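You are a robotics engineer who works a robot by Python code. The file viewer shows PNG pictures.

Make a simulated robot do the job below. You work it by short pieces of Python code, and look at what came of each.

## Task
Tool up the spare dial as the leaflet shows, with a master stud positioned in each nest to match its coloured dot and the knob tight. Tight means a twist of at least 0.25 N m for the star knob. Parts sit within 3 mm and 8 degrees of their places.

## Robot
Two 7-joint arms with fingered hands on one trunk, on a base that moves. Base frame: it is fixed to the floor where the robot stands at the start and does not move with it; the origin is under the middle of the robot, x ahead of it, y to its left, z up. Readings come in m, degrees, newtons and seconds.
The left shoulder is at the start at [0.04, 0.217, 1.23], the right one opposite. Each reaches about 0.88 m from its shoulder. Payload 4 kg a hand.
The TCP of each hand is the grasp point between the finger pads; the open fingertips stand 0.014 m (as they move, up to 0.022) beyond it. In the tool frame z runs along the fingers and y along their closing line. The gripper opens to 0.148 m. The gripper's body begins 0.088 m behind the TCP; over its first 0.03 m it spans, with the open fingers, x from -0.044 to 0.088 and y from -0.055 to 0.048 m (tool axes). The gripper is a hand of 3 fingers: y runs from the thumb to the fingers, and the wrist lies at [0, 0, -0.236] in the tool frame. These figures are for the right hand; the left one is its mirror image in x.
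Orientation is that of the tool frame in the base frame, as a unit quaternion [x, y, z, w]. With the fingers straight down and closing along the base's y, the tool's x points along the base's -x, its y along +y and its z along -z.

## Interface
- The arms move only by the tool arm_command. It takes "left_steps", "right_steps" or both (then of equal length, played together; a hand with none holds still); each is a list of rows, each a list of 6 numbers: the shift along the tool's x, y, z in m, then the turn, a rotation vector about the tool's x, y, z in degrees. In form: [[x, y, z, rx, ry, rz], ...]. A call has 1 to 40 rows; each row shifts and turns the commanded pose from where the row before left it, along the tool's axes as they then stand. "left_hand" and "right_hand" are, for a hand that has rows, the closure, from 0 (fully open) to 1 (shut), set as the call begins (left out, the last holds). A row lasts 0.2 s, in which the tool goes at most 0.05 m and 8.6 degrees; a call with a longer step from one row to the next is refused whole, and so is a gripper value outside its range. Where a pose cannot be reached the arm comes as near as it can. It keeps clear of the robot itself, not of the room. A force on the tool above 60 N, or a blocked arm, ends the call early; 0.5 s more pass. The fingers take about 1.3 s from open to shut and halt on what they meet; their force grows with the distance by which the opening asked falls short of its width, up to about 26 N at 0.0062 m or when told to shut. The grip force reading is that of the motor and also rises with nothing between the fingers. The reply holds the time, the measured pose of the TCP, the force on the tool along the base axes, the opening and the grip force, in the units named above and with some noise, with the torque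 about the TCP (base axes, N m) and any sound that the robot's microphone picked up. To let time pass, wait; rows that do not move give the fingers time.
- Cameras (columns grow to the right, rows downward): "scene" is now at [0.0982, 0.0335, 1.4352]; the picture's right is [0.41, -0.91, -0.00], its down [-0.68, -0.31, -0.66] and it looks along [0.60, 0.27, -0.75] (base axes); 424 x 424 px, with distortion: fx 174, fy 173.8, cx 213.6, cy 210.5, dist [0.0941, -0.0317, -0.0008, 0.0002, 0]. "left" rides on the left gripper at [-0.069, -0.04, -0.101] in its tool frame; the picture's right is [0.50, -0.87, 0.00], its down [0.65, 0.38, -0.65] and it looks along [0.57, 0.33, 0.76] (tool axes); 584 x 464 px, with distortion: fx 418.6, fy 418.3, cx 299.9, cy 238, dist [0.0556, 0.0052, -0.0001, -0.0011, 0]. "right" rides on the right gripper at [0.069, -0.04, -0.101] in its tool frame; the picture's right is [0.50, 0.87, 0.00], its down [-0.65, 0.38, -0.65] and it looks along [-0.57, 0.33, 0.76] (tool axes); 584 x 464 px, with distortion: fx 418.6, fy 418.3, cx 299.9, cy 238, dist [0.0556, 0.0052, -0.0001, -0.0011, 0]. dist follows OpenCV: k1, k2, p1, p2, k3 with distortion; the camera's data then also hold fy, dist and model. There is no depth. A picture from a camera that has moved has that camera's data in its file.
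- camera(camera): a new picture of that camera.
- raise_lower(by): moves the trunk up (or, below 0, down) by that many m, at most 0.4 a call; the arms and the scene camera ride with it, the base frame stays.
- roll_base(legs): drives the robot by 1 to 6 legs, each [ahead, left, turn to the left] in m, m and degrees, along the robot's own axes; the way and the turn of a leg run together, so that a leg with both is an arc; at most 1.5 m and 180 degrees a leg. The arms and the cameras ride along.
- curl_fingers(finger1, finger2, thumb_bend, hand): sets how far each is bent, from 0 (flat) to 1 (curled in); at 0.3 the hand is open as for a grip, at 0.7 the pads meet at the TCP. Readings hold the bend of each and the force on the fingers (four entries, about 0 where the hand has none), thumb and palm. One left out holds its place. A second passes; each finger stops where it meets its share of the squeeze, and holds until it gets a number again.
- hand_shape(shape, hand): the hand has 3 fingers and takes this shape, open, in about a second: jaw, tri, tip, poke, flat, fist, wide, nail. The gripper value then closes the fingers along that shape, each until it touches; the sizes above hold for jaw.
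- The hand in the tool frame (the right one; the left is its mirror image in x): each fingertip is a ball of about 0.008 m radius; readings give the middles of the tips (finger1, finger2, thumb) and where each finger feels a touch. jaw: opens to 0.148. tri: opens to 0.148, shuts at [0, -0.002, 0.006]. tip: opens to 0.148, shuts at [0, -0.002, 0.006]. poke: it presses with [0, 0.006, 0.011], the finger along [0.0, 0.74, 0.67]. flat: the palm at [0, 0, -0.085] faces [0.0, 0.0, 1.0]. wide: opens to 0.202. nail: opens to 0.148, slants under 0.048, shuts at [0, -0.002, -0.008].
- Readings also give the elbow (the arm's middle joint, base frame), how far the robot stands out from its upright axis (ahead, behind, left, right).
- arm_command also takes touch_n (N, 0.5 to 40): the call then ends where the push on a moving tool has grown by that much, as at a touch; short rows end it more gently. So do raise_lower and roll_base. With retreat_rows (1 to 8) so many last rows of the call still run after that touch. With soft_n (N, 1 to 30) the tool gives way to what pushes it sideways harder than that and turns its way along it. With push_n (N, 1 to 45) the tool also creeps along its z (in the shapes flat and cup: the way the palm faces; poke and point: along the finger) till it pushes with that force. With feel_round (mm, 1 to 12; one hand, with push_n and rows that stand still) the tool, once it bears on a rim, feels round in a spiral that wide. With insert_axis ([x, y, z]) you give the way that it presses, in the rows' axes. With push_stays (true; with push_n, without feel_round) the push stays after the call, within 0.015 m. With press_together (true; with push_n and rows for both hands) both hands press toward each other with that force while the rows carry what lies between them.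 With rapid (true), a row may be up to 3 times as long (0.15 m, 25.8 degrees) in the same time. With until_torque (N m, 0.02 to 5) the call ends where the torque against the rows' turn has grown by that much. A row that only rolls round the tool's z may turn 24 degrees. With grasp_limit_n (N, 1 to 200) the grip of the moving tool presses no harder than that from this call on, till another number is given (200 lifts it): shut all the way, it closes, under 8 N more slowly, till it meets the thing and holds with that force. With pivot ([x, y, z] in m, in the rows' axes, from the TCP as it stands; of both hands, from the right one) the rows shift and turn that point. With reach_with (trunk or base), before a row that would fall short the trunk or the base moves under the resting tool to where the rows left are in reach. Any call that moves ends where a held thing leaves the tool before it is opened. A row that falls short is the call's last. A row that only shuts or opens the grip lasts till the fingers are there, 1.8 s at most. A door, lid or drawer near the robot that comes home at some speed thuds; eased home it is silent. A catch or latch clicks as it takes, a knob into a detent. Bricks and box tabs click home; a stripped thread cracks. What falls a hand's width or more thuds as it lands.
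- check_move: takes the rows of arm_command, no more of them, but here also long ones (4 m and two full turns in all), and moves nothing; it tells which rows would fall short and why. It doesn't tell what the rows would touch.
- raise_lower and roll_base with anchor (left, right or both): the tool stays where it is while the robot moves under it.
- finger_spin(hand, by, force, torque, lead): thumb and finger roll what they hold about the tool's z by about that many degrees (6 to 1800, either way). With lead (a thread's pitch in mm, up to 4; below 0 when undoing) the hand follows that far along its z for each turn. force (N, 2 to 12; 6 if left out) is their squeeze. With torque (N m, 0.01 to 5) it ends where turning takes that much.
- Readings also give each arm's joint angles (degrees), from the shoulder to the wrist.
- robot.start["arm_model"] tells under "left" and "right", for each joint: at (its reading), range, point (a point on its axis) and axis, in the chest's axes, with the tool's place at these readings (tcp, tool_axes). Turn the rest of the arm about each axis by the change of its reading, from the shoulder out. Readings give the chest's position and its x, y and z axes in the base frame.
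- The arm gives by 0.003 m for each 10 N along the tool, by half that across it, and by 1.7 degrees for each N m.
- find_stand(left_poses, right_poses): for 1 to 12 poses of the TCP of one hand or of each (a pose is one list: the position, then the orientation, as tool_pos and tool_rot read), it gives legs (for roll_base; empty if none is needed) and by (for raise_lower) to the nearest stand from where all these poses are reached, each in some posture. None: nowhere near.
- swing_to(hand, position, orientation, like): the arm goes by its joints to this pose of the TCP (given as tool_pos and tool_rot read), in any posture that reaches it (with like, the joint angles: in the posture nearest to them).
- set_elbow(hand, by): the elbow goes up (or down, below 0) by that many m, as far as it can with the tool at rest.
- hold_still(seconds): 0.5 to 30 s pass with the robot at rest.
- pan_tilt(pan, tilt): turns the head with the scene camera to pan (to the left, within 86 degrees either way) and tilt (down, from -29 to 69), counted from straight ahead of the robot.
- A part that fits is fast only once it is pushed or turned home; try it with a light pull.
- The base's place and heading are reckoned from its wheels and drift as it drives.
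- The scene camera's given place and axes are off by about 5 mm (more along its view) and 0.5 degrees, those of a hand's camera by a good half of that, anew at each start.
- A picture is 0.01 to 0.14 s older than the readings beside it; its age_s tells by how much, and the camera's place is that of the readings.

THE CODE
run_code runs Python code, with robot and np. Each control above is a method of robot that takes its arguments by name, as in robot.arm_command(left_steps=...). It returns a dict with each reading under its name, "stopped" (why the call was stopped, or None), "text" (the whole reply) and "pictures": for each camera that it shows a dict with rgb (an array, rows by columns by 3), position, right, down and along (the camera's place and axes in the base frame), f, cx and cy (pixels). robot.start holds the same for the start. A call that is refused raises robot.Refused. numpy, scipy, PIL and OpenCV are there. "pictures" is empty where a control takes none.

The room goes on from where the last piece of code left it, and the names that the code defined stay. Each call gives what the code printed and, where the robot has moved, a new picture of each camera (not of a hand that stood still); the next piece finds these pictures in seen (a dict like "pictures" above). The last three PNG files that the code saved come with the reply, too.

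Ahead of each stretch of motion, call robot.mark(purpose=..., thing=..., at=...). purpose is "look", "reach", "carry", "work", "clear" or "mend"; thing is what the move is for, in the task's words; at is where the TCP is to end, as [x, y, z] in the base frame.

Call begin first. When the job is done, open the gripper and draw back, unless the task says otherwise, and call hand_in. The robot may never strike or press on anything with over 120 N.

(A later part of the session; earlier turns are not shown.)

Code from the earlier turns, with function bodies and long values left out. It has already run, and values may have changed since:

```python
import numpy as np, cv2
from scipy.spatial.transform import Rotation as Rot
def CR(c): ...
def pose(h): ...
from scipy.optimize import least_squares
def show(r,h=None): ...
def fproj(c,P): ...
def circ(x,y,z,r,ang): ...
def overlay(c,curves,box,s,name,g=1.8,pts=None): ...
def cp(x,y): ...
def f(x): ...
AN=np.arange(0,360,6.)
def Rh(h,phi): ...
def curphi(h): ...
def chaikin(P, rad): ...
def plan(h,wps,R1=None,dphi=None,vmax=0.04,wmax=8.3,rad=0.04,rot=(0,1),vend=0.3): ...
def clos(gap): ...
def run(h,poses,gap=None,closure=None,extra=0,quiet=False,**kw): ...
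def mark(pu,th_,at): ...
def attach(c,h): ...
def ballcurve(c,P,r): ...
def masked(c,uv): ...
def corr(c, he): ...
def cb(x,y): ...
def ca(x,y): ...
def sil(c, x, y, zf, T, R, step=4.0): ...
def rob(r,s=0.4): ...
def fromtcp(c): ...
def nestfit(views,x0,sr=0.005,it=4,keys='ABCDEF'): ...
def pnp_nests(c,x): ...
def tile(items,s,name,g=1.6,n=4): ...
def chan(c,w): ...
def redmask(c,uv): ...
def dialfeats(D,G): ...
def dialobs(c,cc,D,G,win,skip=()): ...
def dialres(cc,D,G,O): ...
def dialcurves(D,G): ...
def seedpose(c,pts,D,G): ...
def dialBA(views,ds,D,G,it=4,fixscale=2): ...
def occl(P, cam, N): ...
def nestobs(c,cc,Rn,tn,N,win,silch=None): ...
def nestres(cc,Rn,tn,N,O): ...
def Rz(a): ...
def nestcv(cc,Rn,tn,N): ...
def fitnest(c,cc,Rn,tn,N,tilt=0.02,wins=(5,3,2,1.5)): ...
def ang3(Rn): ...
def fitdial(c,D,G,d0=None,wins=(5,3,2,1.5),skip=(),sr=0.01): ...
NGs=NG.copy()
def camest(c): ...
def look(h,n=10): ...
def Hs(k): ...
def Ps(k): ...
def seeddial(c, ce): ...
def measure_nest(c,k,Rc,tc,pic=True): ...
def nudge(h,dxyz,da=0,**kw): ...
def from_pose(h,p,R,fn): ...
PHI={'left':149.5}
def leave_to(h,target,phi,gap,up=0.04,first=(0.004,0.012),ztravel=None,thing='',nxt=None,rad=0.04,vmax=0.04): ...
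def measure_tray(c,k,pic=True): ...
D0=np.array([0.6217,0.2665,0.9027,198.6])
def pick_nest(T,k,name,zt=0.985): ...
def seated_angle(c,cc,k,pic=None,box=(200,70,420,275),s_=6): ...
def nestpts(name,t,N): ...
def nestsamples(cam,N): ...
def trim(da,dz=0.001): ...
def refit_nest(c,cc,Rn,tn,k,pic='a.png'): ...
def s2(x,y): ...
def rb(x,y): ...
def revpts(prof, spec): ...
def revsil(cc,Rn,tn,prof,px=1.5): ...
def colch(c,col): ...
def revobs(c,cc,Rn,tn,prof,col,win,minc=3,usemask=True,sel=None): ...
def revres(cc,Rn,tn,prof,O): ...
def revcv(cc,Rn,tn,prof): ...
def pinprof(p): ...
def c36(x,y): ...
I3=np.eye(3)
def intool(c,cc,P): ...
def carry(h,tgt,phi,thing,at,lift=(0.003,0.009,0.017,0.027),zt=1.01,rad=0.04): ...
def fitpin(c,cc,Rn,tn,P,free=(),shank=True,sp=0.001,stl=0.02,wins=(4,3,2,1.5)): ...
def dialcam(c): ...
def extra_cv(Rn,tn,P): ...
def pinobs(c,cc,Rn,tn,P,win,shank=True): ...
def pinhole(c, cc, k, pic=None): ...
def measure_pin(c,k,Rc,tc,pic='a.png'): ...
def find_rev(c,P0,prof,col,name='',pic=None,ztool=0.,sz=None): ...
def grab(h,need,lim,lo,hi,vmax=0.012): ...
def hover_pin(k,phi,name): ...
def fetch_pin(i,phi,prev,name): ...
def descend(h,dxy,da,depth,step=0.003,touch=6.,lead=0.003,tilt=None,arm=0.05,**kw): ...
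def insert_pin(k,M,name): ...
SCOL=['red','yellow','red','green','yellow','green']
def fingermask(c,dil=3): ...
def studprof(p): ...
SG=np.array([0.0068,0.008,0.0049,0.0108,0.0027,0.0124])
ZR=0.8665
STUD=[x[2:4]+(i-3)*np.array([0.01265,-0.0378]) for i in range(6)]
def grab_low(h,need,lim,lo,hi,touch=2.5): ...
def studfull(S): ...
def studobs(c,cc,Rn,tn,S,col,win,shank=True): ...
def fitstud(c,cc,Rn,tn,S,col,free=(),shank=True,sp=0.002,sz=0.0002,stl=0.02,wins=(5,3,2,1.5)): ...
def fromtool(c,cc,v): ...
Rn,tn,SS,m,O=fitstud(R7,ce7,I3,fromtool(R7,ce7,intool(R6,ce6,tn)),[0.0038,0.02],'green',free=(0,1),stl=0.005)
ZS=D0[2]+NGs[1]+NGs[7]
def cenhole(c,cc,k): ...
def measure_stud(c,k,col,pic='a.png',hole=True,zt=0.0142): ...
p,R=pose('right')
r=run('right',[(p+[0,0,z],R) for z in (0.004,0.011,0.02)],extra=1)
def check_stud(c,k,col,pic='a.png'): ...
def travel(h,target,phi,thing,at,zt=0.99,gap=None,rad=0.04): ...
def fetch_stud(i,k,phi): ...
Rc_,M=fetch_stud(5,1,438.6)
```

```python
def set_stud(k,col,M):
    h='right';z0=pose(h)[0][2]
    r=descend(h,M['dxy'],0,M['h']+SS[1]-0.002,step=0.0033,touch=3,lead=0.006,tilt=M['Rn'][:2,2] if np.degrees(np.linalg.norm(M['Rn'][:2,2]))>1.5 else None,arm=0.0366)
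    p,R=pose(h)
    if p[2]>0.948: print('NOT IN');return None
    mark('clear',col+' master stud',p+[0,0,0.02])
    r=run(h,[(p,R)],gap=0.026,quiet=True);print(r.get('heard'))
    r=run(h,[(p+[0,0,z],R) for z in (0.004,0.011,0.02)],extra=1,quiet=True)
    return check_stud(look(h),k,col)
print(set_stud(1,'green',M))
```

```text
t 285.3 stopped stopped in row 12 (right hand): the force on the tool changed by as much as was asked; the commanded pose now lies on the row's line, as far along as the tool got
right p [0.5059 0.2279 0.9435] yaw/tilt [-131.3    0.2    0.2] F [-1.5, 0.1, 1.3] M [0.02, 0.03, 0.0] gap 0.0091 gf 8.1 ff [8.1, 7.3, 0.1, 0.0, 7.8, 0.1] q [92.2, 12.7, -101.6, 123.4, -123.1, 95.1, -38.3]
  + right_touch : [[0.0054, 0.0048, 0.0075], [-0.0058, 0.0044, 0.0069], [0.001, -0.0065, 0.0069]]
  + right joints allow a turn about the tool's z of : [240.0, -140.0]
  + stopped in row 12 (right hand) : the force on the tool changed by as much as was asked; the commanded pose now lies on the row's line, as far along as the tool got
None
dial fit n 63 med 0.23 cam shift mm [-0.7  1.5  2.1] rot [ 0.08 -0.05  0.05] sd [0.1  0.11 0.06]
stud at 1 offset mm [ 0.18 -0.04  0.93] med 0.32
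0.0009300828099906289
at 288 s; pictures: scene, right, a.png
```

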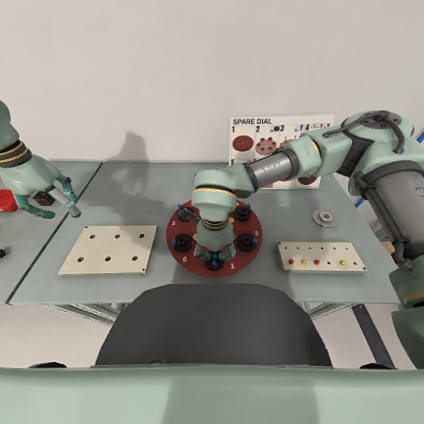

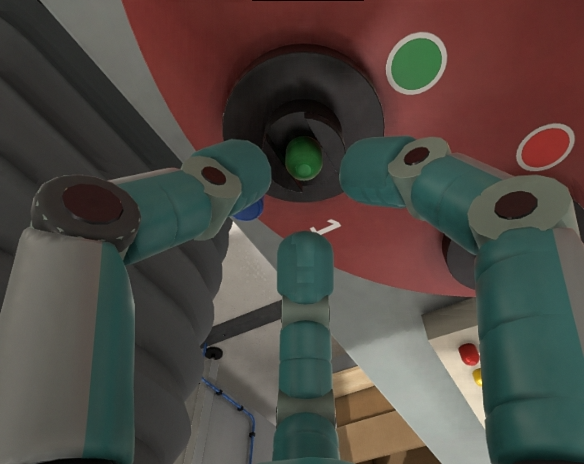

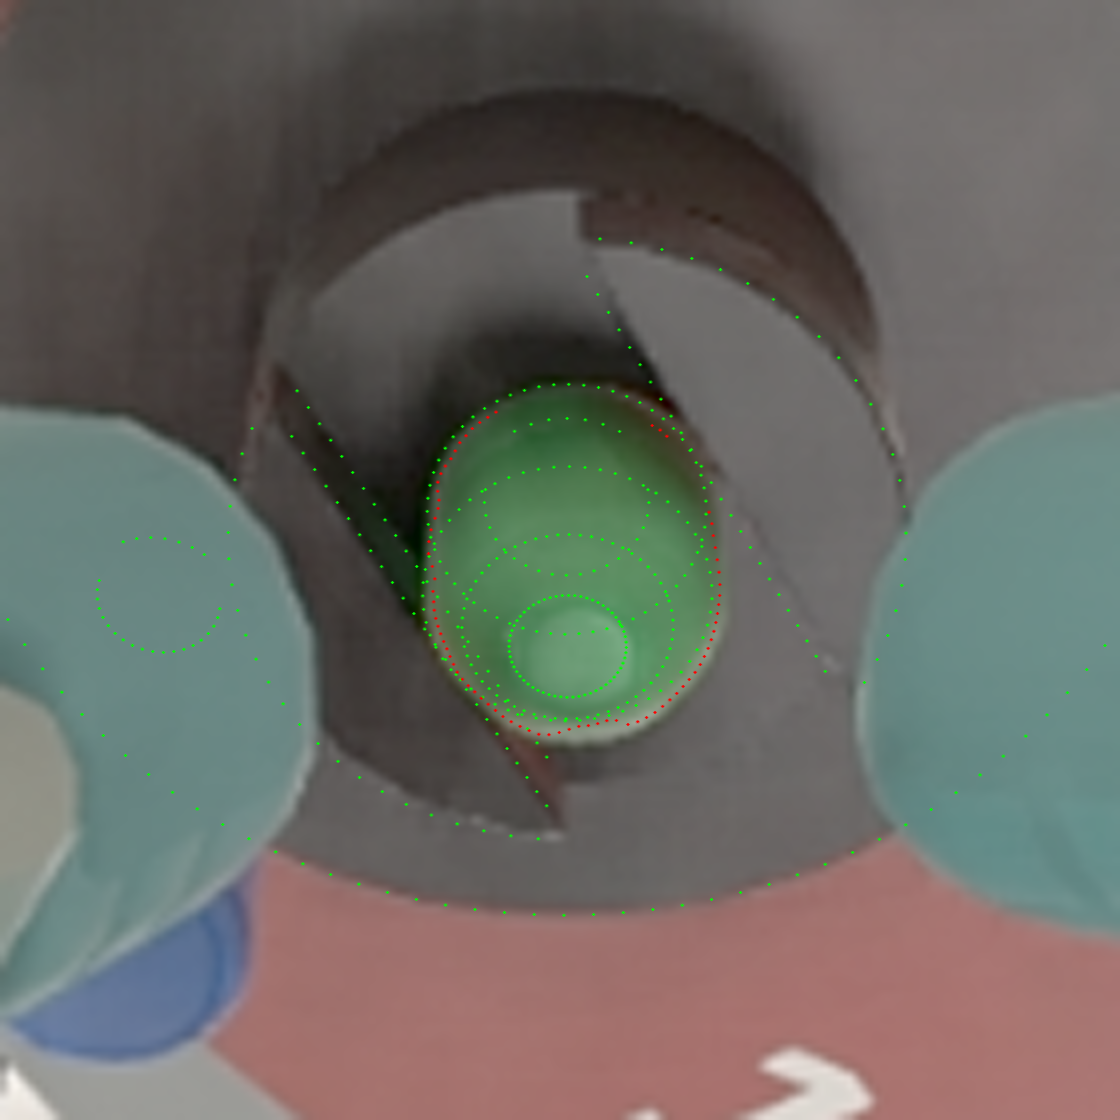

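```python
Rc_,M=fetch_stud(4,3,438.6)
```

```text
t 291.9 stopped None
right p [ 0.6439 -0.1596  0.9037] yaw/tilt [-131.3    0.2    0.1] F [0.2, 1.5, 0.6] M [0.0, 0.01, -0.01] gap 0.027 gf 0.1 ff [0.0, 0.1, 0.0, 0.0, 0.0, 0.0] q [98.8, 79.6, -117.5, 122.1, -124.2, 86.9, -102.4]
  + left_mean force : [0.09, -0.01, 0.47]
  + right_mean force : [0.14, -0.08, -0.14]
  + right joints allow a turn about the tool's z of : [280.0, -70.0]
yellow master stud score 25 med 0.38 at [ 0.6456 -0.1587  0.8652] in tool [ 1.1  0.7 38.3] need [  1.2   0.4 -24. ]
Traceback (most recent call last):
  File "code85", line 2, in <module>
    Rc_,M=fetch_stud(4,3,438.6)
          ~~~~~~~~~~^^^^^^^^^^^
  File "code83", line 10, in fetch_stud
    assert T['score']>35 and np.linalg.norm(T['need'][:2])<0.008 and -0.031<T['need'][2]<-0.016
           ^^^^^^^^^^^^^^^^^^^^^^^^^^^^^^^^^^^^^^^^^^^^^^^^^^^^^^^^^^^^^^^^^^^^^^^^^^^^^^^^^^^^
AssertionError
at 292 s; pictures: scene, right
```

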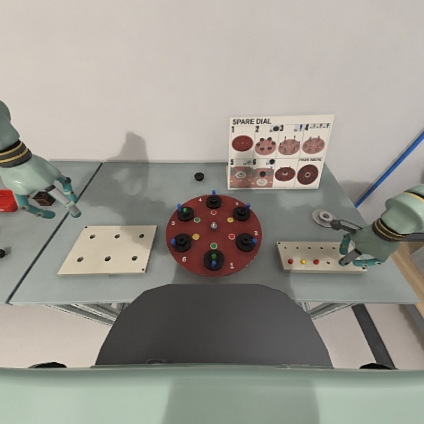

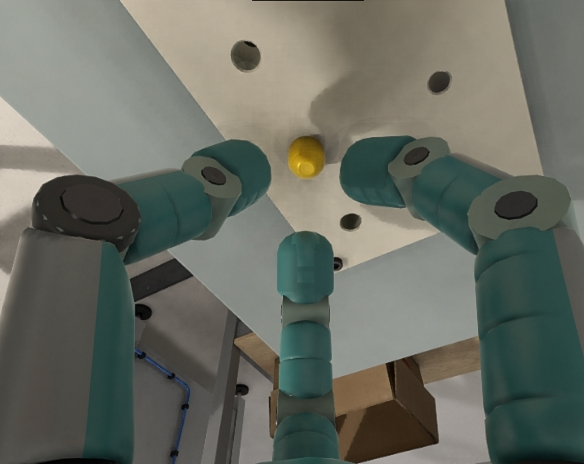

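```python
def take_stud(i,k,phi):
    col=SCOL[i];name=col+' master stud'
    c=look('right');T=find_rev(c,np.r_[STUD[i],ZR],studprof(SG),col,name,'b.png',ztool=0.0143,sz=0.0001)
    assert T['score']>15 and np.linalg.norm(T['t'][:2]-STUD[i])<0.004 and np.linalg.norm(T['need'][:2])<0.008 and -0.031<T['need'][2]<-0.016
    r=grab_low('right',T['need'],8,0.008,0.016)
    assert min(r['right_finger forces'][j] for j in (0,1,4))>2.5
    r=carry('right',np.r_[Hs(k),0.977],phi,name+' to nest %d'%k,np.r_[Hs(k),0.943],lift=(0.002,0.006,0.012,0.02,0.03),zt=1.005)
    c=look('right');return c,measure_stud(c,k,col)
def fetch_stud(i,k,phi):
    r=travel('right',np.r_[STUD[i],0.903],phi,SCOL[i]+' master stud',np.r_[STUD[i],0.881]);assert not r['stopped']
    return take_stud(i,k,phi)
Rc_,M=take_stud(4,3,438.6)
```

```text
yellow master stud score 16 med 0.43 at [ 0.6457 -0.1582  0.8661] in tool [ 1.5  0.4 37.3] need [  1.3   0.9 -23. ]
down: z 0.8819 touch [0.1, 0.1, 1.6] [0.1, 0.1, 0.0, 0.0, 0.5, 0.0]
t 295.4 stopped None
right p [ 0.6451 -0.1567  0.8822] yaw/tilt [-131.3    0.2    0.1] F [1.3, -0.6, 1.2] M [-0.04, 0.0, 0.03] gap 0.0095 gf 8.3 ff [3.0, 3.3, 0.0, 0.0, 3.2, 0.1] q [95.9, 77.8, -119.7, 120.4, -124.8, 81.4, -99.3]
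  + left_mean force : [0.0, 0.1, 0.17]
  + right_mean force : [-0.25, -0.07, 1.41]
  + right_touch : [[0.0075, 0.0048, 0.0078], [-0.0062, 0.0044, 0.0081], [-0.0001, -0.006, 0.0083]]
  + right joints allow a turn about the tool's z of : [270.0, -80.0]
t 300.4 stopped None
right p [0.7163 0.1873 0.9751] yaw/tilt [-131.9   -0.2   -0.3] F [-0.7, 0.5, 0.3] M [0.02, 0.0, 0.01] gap 0.0103 gf 8.0 ff [6.0, 6.3, 0.0, 0.0, 4.4, 0.0] q [97.1, 24.8, -103.5, 92.4, -112.9, 94.9, -82.3]
  + left_mean force : [0.15, 0.12, 0.18]
  + right_mean force : [0.24, -0.11, -0.24]
  + right_touch : [[0.0064, 0.0045, 0.0069], [-0.0064, 0.0049, 0.0073], [-0.0003, -0.0041, 0.0066]]
  + right joints allow a turn about the tool's z of : [280.0, -90.0]
dial fit n 58 med 0.22 cam shift mm [-0.1  1.4  1.7] rot [ 0.05 -0.03  0.05] sd [0.11 0.12 0.07]
nest hole vs model mm [0.23 0.59] n 44 med 0.25
stud score 60 med 0.09 tilt [0.39 0.59] in tool [ 0.1  1.8 14.2] need mm [-4.67 -0.32] tip over floor 14.9 head over floor 37.2
at 300 s; pictures: scene, right, b.png, a.png
```

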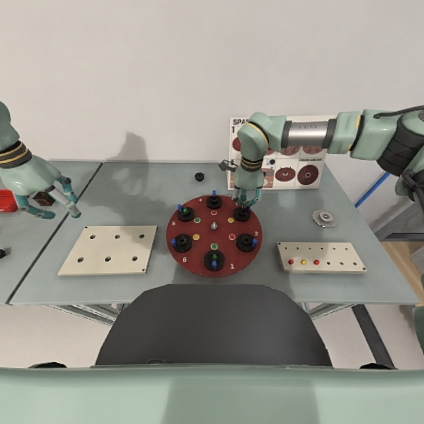

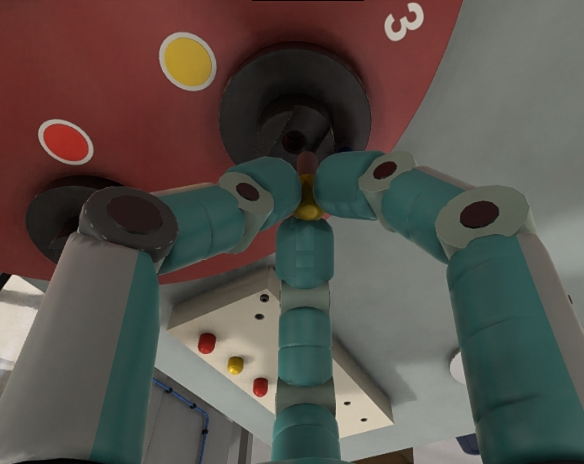

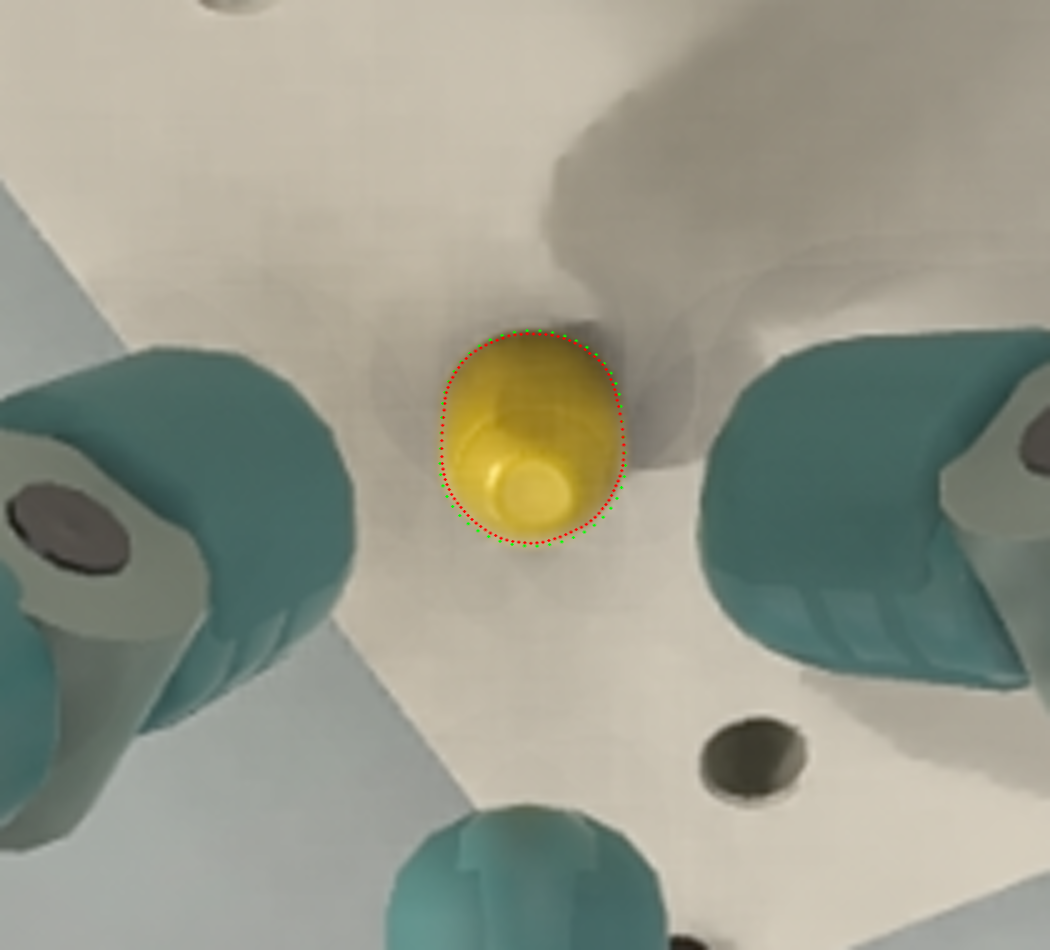

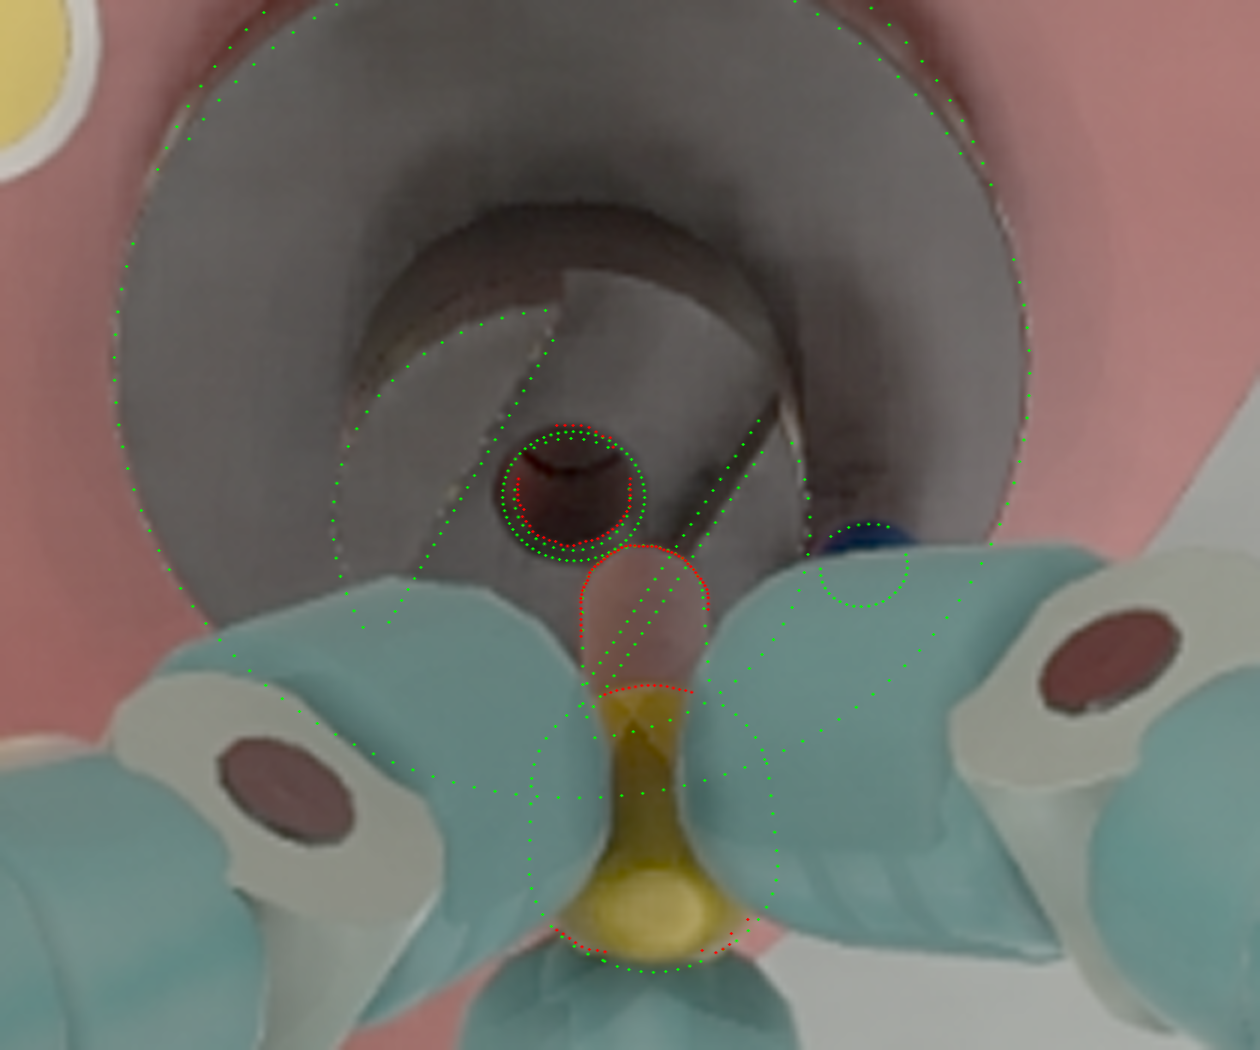

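```python
print(set_stud(3,'yellow',M))
```

```text
t 303.7 stopped stopped in row 12 (right hand): the force on the tool changed by as much as was asked; the commanded pose now lies on the row's line, as far along as the tool got
right p [0.7112 0.1853 0.9424] yaw/tilt [-131.9   -0.2   -0.2] F [-0.5, 1.2, 1.6] M [0.0, 0.05, -0.04] gap 0.0094 gf 4.9 ff [4.1, 4.3, 0.0, 0.1, 5.6, 0.0] q [93.7, 24.9, -104.4, 92.9, -115.0, 92.0, -80.0]
  + right_touch : [[0.0053, 0.0051, 0.0084], [-0.0042, 0.005, 0.0072], [0.0001, -0.0069, 0.0097]]
  + right joints allow a turn about the tool's z of : [280.0, -90.0]
  + stopped in row 12 (right hand) : the force on the tool changed by as much as was asked; the commanded pose now lies on the row's line, as far along as the tool got
None
dial fit n 57 med 0.19 cam shift mm [1.5 1.7 1.4] rot [ 0.05  0.01 -0.02] sd [0.1  0.11 0.07]
stud at 3 offset mm [ 0.13 -0.04  0.38] med 0.20
0.00038013760918209627
at 306 s; pictures: scene, right, a.png
```

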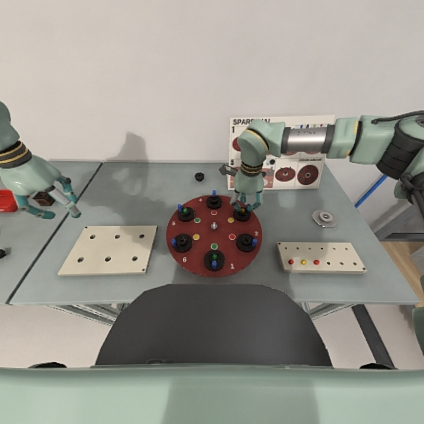

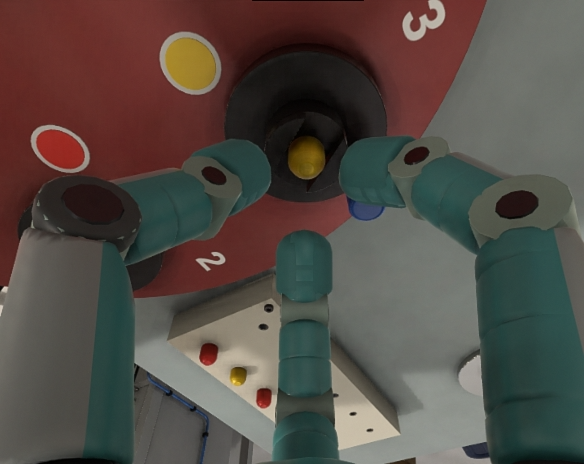

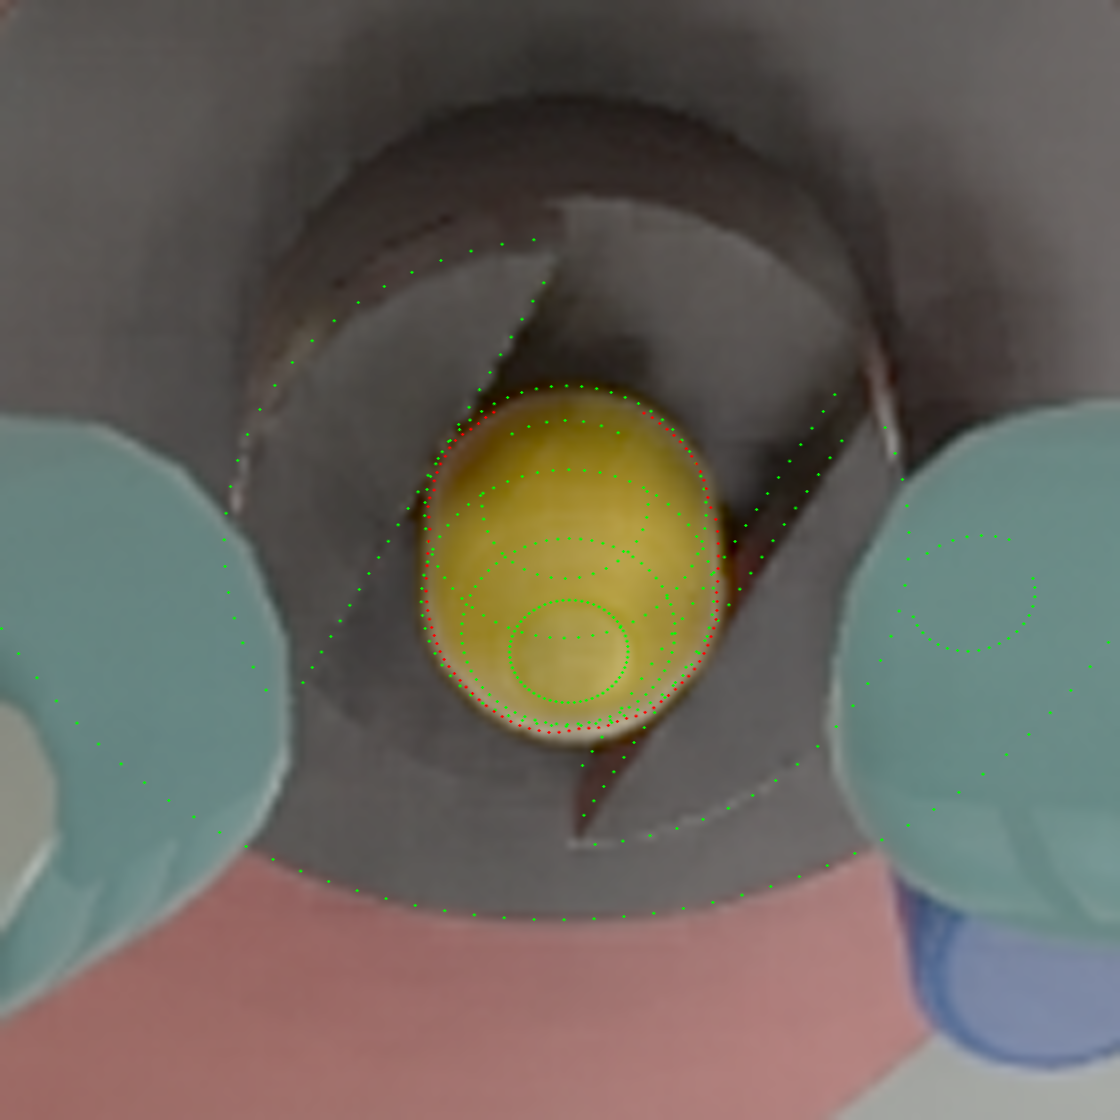

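```python
def grab_low(h,need,lim,lo,hi,touch=2.5,press=0.0008):
    p,R=pose(h);d=-need[2]
    zs=list(np.linspace(0,d-0.004,int(np.ceil((d-0.004)/0.005))+1)[1:])+[d-0.002,d-0.0005,d+0.0008,d+0.002,d+0.003,d+0.004]
    poses=[(p+np.r_[need[:2]*min(1,(i+1)/2.),-z],R) for i,z in enumerate(zs)]
    r=run(h,poses,touch_n=touch,quiet=True);print('down: z',pose(h)[0][2],r['stopped'] and 'touch',r[h+'_force'],r[h+'_finger forces'])
    r=show(robot.arm_command(**{h+'_steps':[[0,0,press,0,0,0]]+[[0]*6]*4,h+'_hand':1.0},grasp_limit_n=lim),h)
    assert lo<r[h+'_finger_gap']<hi,'grip?'
    return r
Rc_,M=fetch_stud(2,4,378.6)
```

```text
t 309.6 stopped None
right p [ 0.6205 -0.081   0.902 ] yaw/tilt [168.9   0.1   0.4] F [-0.7, 0.8, 0.7] M [0.0, 0.0, -0.01] gap 0.0263 gf 0.1 ff [0.1, 0.1, 0.0, 0.0, 0.1, 0.1] q [87.0, 70.2, -105.8, 129.3, -129.6, 90.5, -26.8]
  + left_mean force : [-0.03, 0.01, 0.16]
  + right_mean force : [-0.15, 0.01, -0.13]
  + right joints allow a turn about the tool's z of : [210.0, -150.0]
red master stud score 44 med 0.24 at [ 0.62   -0.0827  0.8667] in tool [-0.3  1.8 35.2] need [ -0.6  -1.6 -20.9]
down: z 0.8811 touch [-0.2, 0.0, 0.5] [0.0, 0.8, 0.1, 0.0, 0.0, 0.0]
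t 313.7 stopped None
right p [ 0.6202 -0.0821  0.8809] yaw/tilt [169.    0.1   0.4] F [-0.1, 1.2, 1.0] M [0.02, 0.04, -0.03] gap 0.0088 gf 7.9 ff [7.9, 8.3, 0.0, 0.0, 7.9, 0.1] q [84.0, 69.7, -106.4, 127.9, -131.2, 87.6, -25.8]
  + left_mean force : [0.2, -0.24, -0.32]
  + right_mean force : [-0.39, 0.47, 1.01]
  + right_touch : [[0.0075, 0.0039, 0.007], [-0.006, 0.0038, 0.0056], [0.0009, -0.0077, 0.0059]]
  + right joints allow a turn about the tool's z of : [210.0, -160.0]
t 319.0 stopped None
right p [0.7379 0.3051 0.9739] yaw/tilt [168.4   0.1   0.2] F [0.4, 0.3, 0.3] M [0.0, -0.01, 0.01] gap 0.0085 gf 8.3 ff [7.8, 7.2, 0.0, 0.0, 7.3, 0.0] q [92.6, 5.3, -97.9, 63.9, -115.7, 101.2, -33.6]
  + left_mean force : [0.09, 0.18, 0.16]
  + right_mean force : [-0.03, 0.2, -0.44]
  + right_touch : [[0.0062, 0.0044, 0.0061], [-0.0051, 0.0043, 0.0062], [0.0005, -0.007, 0.0052]]
  + right joints allow a turn about the tool's z of : [220.0, -140.0]
dial fit n 136 med 0.12 cam shift mm [0.9 1.3 2. ] rot [-0.01 -0.16 -0.  ] sd [0.14 0.11 0.04]
nest hole vs model mm [0.54 0.79] n 31 med 0.33
stud score 56 med 0.08 tilt [-0.08 -0.28] in tool [ 0.9  0.4 14.2] need mm [-1.44  0.62] tip over floor 14.3 head over floor 36.6
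at 319 s; pictures: scene, right, b.png, a.png
```

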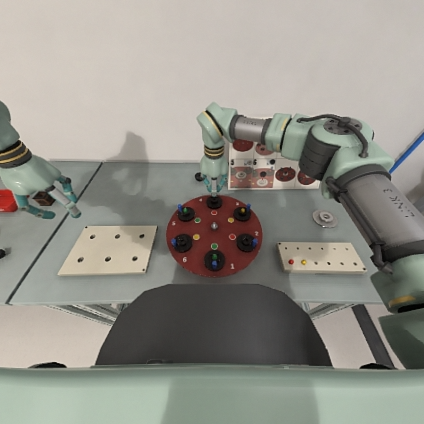

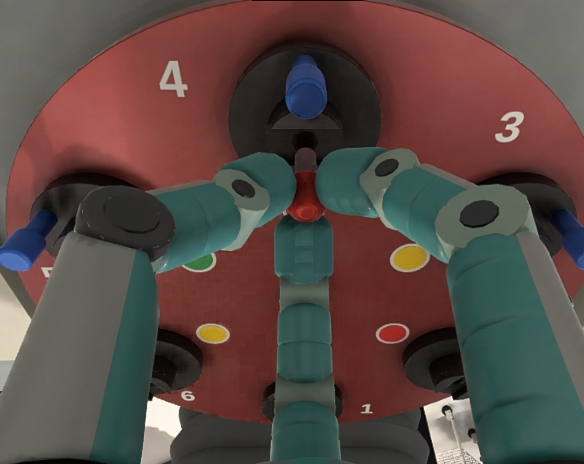

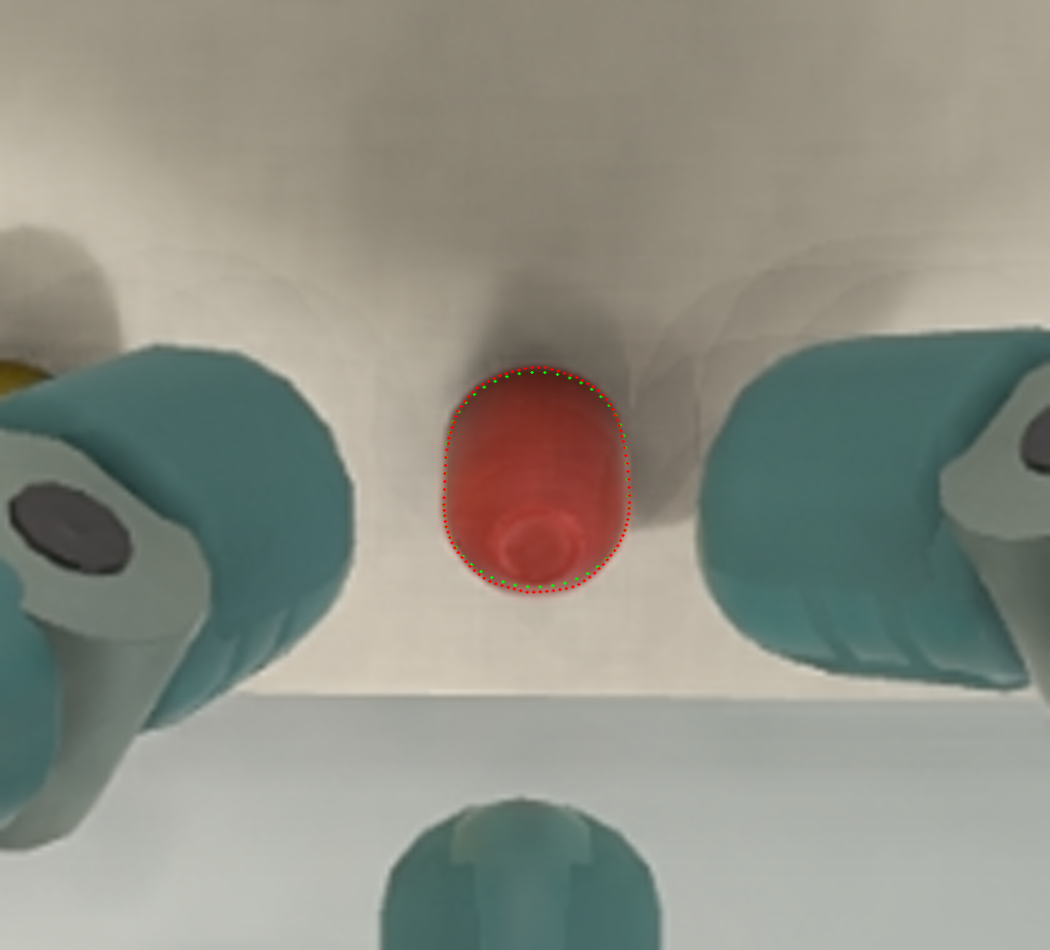

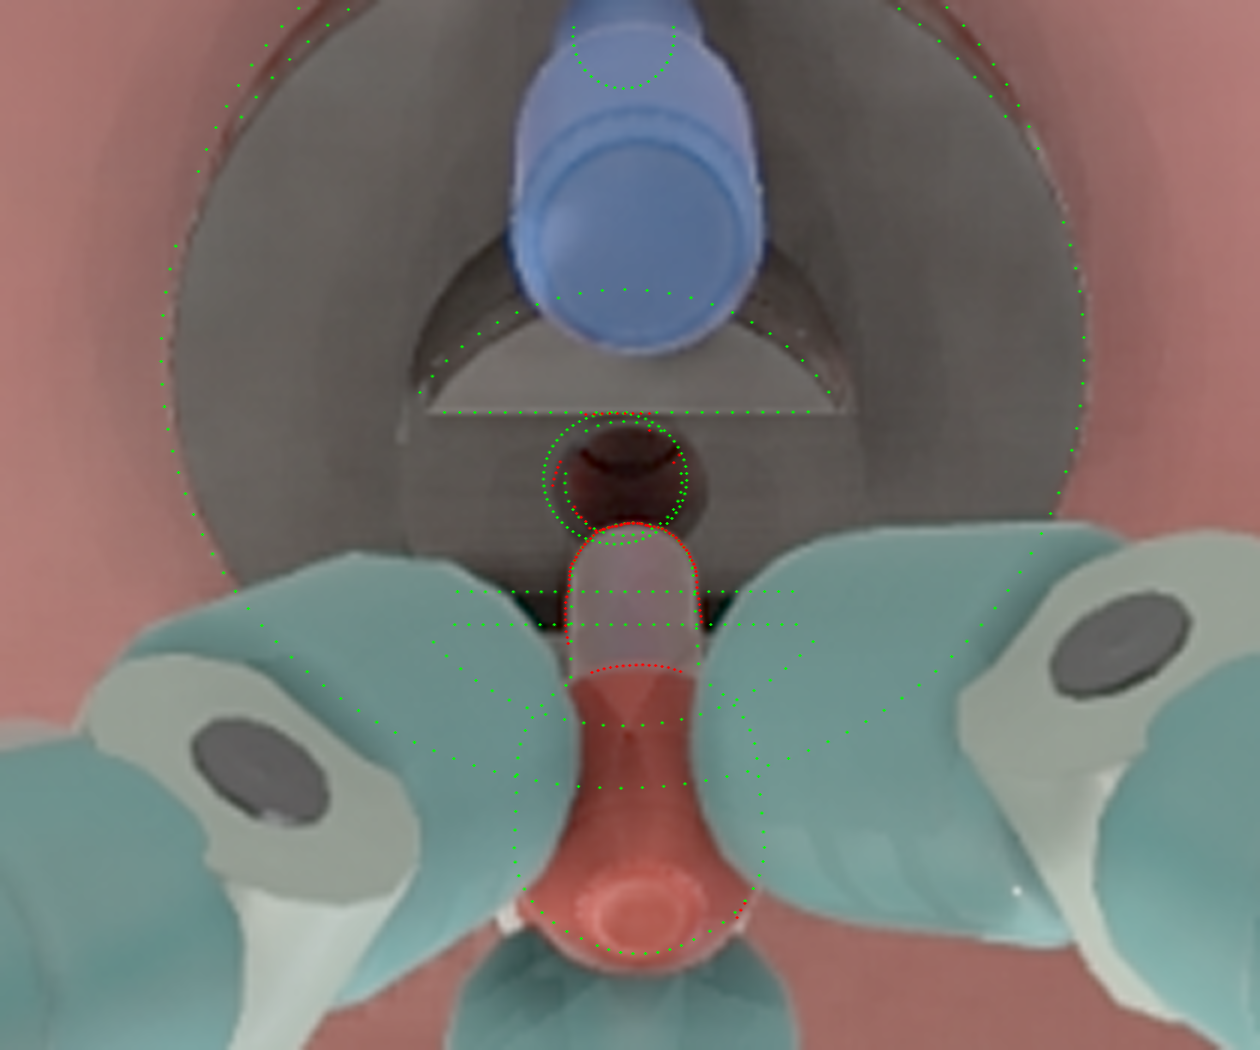

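```python
M['dxy']=np.array([-0.0018,-0.0005])
print(set_stud(4,'red',M))
```

```text
t 322.0 stopped stopped in row 11 (right hand): the force on the tool changed by as much as was asked; the commanded pose now lies on the row's line, as far along as the tool got
right p [0.7379 0.3045 0.9433] yaw/tilt [168.4   0.1   0.1] F [-1.3, -0.9, 2.3] M [0.0, 0.03, 0.0] gap 0.0085 gf 8.2 ff [8.0, 9.1, 0.0, 0.0, 7.7, 0.0] q [89.5, 5.0, -98.6, 63.3, -116.7, 98.3, -32.4]
  + right_touch : [[0.0064, 0.0044, 0.0064], [-0.0061, 0.0045, 0.0072], [0.001, -0.0078, 0.0065]]
  + right joints allow a turn about the tool's z of : [220.0, -140.0]
  + stopped in row 11 (right hand) : the force on the tool changed by as much as was asked; the commanded pose now lies on the row's line, as far along as the tool got
None
dial fit n 151 med 0.13 cam shift mm [0.1 1.7 0.6] rot [-0.06 -0.05  0.11] sd [0.1  0.09 0.05]
stud at 4 offset mm [ 0.06 -0.15  2.09] med 0.32
0.002086608161810277
at 325 s; pictures: scene, right, a.png
```

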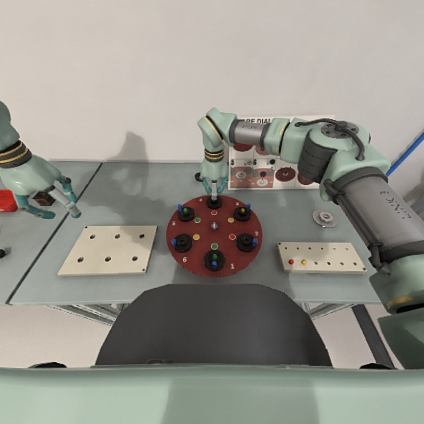

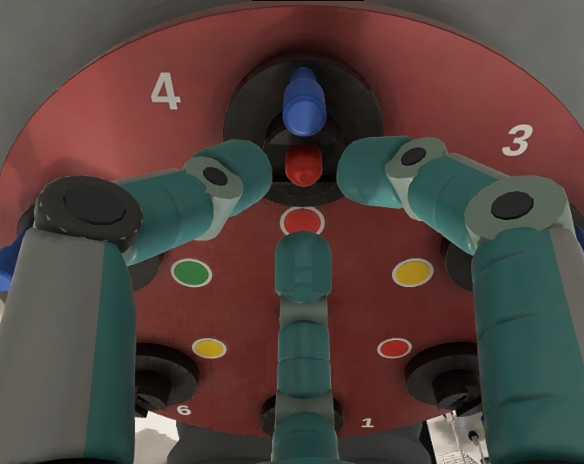

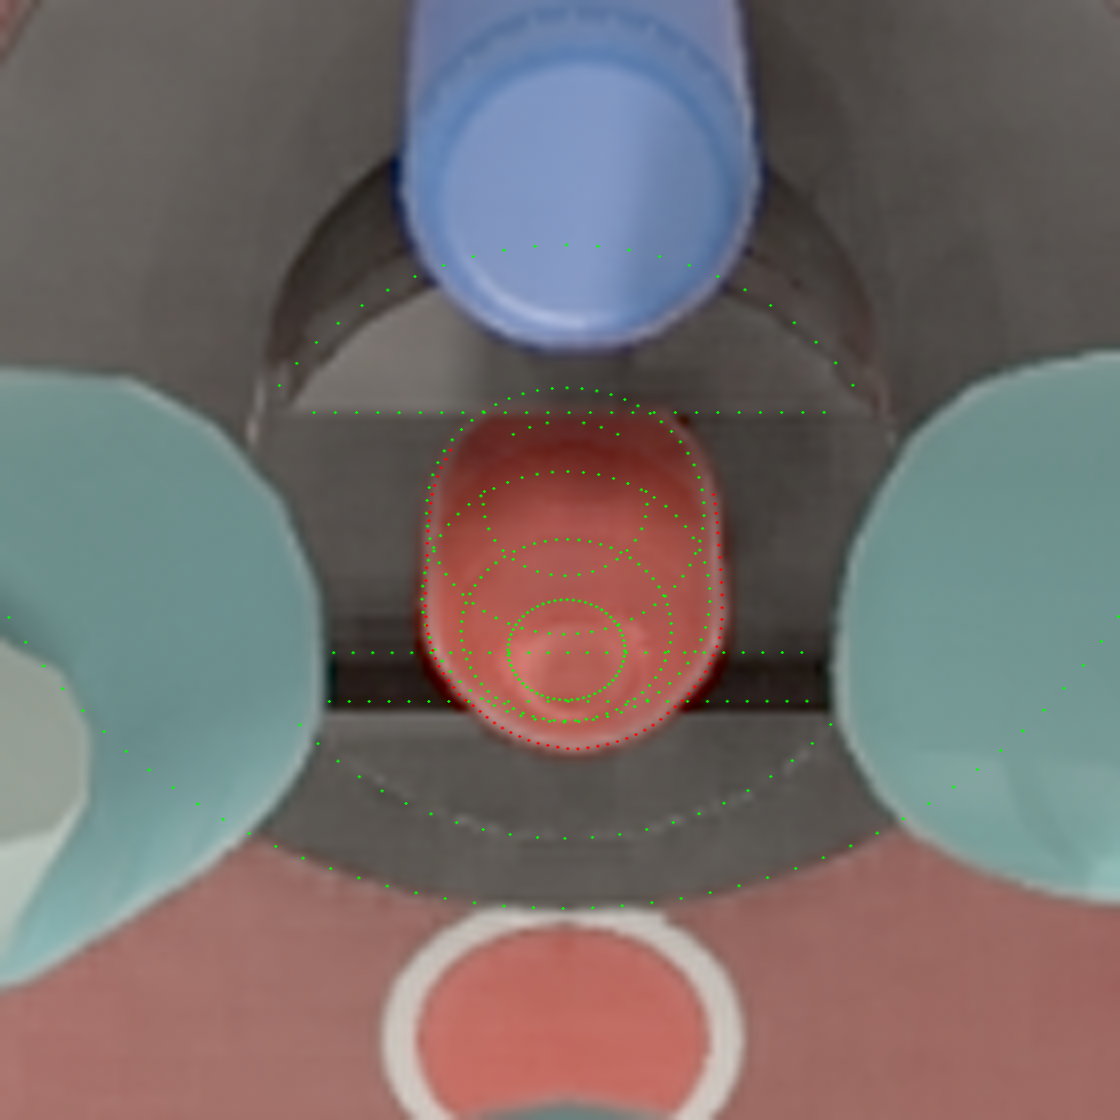

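```python
import inspect
print(pose('right'))
print(STUD, SCOL)
```

```text
(array([0.7403, 0.3053, 0.965 ]), Rotation.from_matrix(array([[ 0.9796, -0.2009,  0.0004],
                            [-0.2009, -0.9796,  0.004 ],
                            [-0.0004, -0.004 , -1.    ]])))
[array([ 0.5949, -0.007 ]), array([ 0.6075, -0.0448]), array([ 0.6202, -0.0826]), array([ 0.6328, -0.1204]), array([ 0.6455, -0.1582]), array([ 0.6581, -0.196 ])] ['red', 'yellow', 'red', 'green', 'yellow', 'green']
at 325 s; pictures: none, as the robot has not moved
```

```python
Rc_,M=fetch_stud(1,6,378.6)
```

```text
t 328.7 stopped None
right p [ 0.6073 -0.0446  0.9041] yaw/tilt [168.5   0.3  -0.3] F [0.1, -0.4, 0.0] M [0.0, 0.02, -0.01] gap 0.0254 gf 0.0 ff [0.1, 0.1, 0.1, 0.0, 0.0, 0.0] q [87.2, 64.1, -105.8, 132.1, -131.2, 92.8, -18.4]
  + left_mean force : [0.0, -0.06, 0.13]
  + right_mean force : [-0.14, -0.19, -0.32]
  + right joints allow a turn about the tool's z of : [220.0, -170.0]
yellow master stud score 23 med 0.38 at [ 0.6074 -0.0436  0.8662] in tool [ 0.  -1.5 38.2] need [  0.3   1.3 -23.9]
down: z 0.8807 touch [0.2, -1.0, 1.1] [0.1, 0.0, 0.0, 0.1, 0.6, 0.0]
t 332.5 stopped None
right p [ 0.6082 -0.0423  0.8797] yaw/tilt [168.5   0.1  -0.3] F [-0.2, -1.0, 1.8] M [-0.03, -0.02, 0.01] gap 0.0121 gf 7.8 ff [7.3, 6.4, 0.1, 0.0, 5.8, 0.1] q [83.6, 62.9, -106.5, 130.5, -133.8, 90.1, -16.7]
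  + left_mean force : [0.0, 0.04, -0.13]
  + right_mean force : [0.36, -0.49, 2.78]
  + right_touch : [[0.0065, 0.0041, 0.0075], [-0.0063, 0.0042, 0.0074], [-0.0002, -0.0067, 0.0075]]
  + right joints allow a turn about the tool's z of : [220.0, -170.0]
t 338.0 stopped None
right p [0.5279 0.3478 0.9756] yaw/tilt [168.4  -0.2  -0.1] F [-0.1, 0.3, 0.2] M [-0.04, 0.01, 0.0] gap 0.012 gf 8.1 ff [6.7, 5.7, 0.1, 0.0, 5.1, 0.0] q [91.6, -2.0, -94.4, 97.2, -121.5, 103.0, 6.6]
  + left_mean force : [-0.23, -0.14, -0.05]
  + right_mean force : [-0.08, -0.18, -0.34]
  + right_touch : [[0.0066, 0.0038, 0.007], [-0.0048, 0.0046, 0.006], [0.0012, -0.006, 0.0059]]
  + right joints allow a turn about the tool's z of : [190.0, -180.0]
dial fit n 57 med 0.23 cam shift mm [0.  1.2 2.2] rot [-0.07 -0.04 -0.03] sd [0.11 0.13 0.07]
nest hole vs model mm [-0.05 -0.28] n 40 med 0.21
stud score 55 med 0.18 tilt [-0.14  0.01] in tool [ 0.8  0.6 14.3] need mm [1.66 0.01] tip over floor 15.6 head over floor 38.0
at 338 s; pictures: scene, right, b.png, a.png
```

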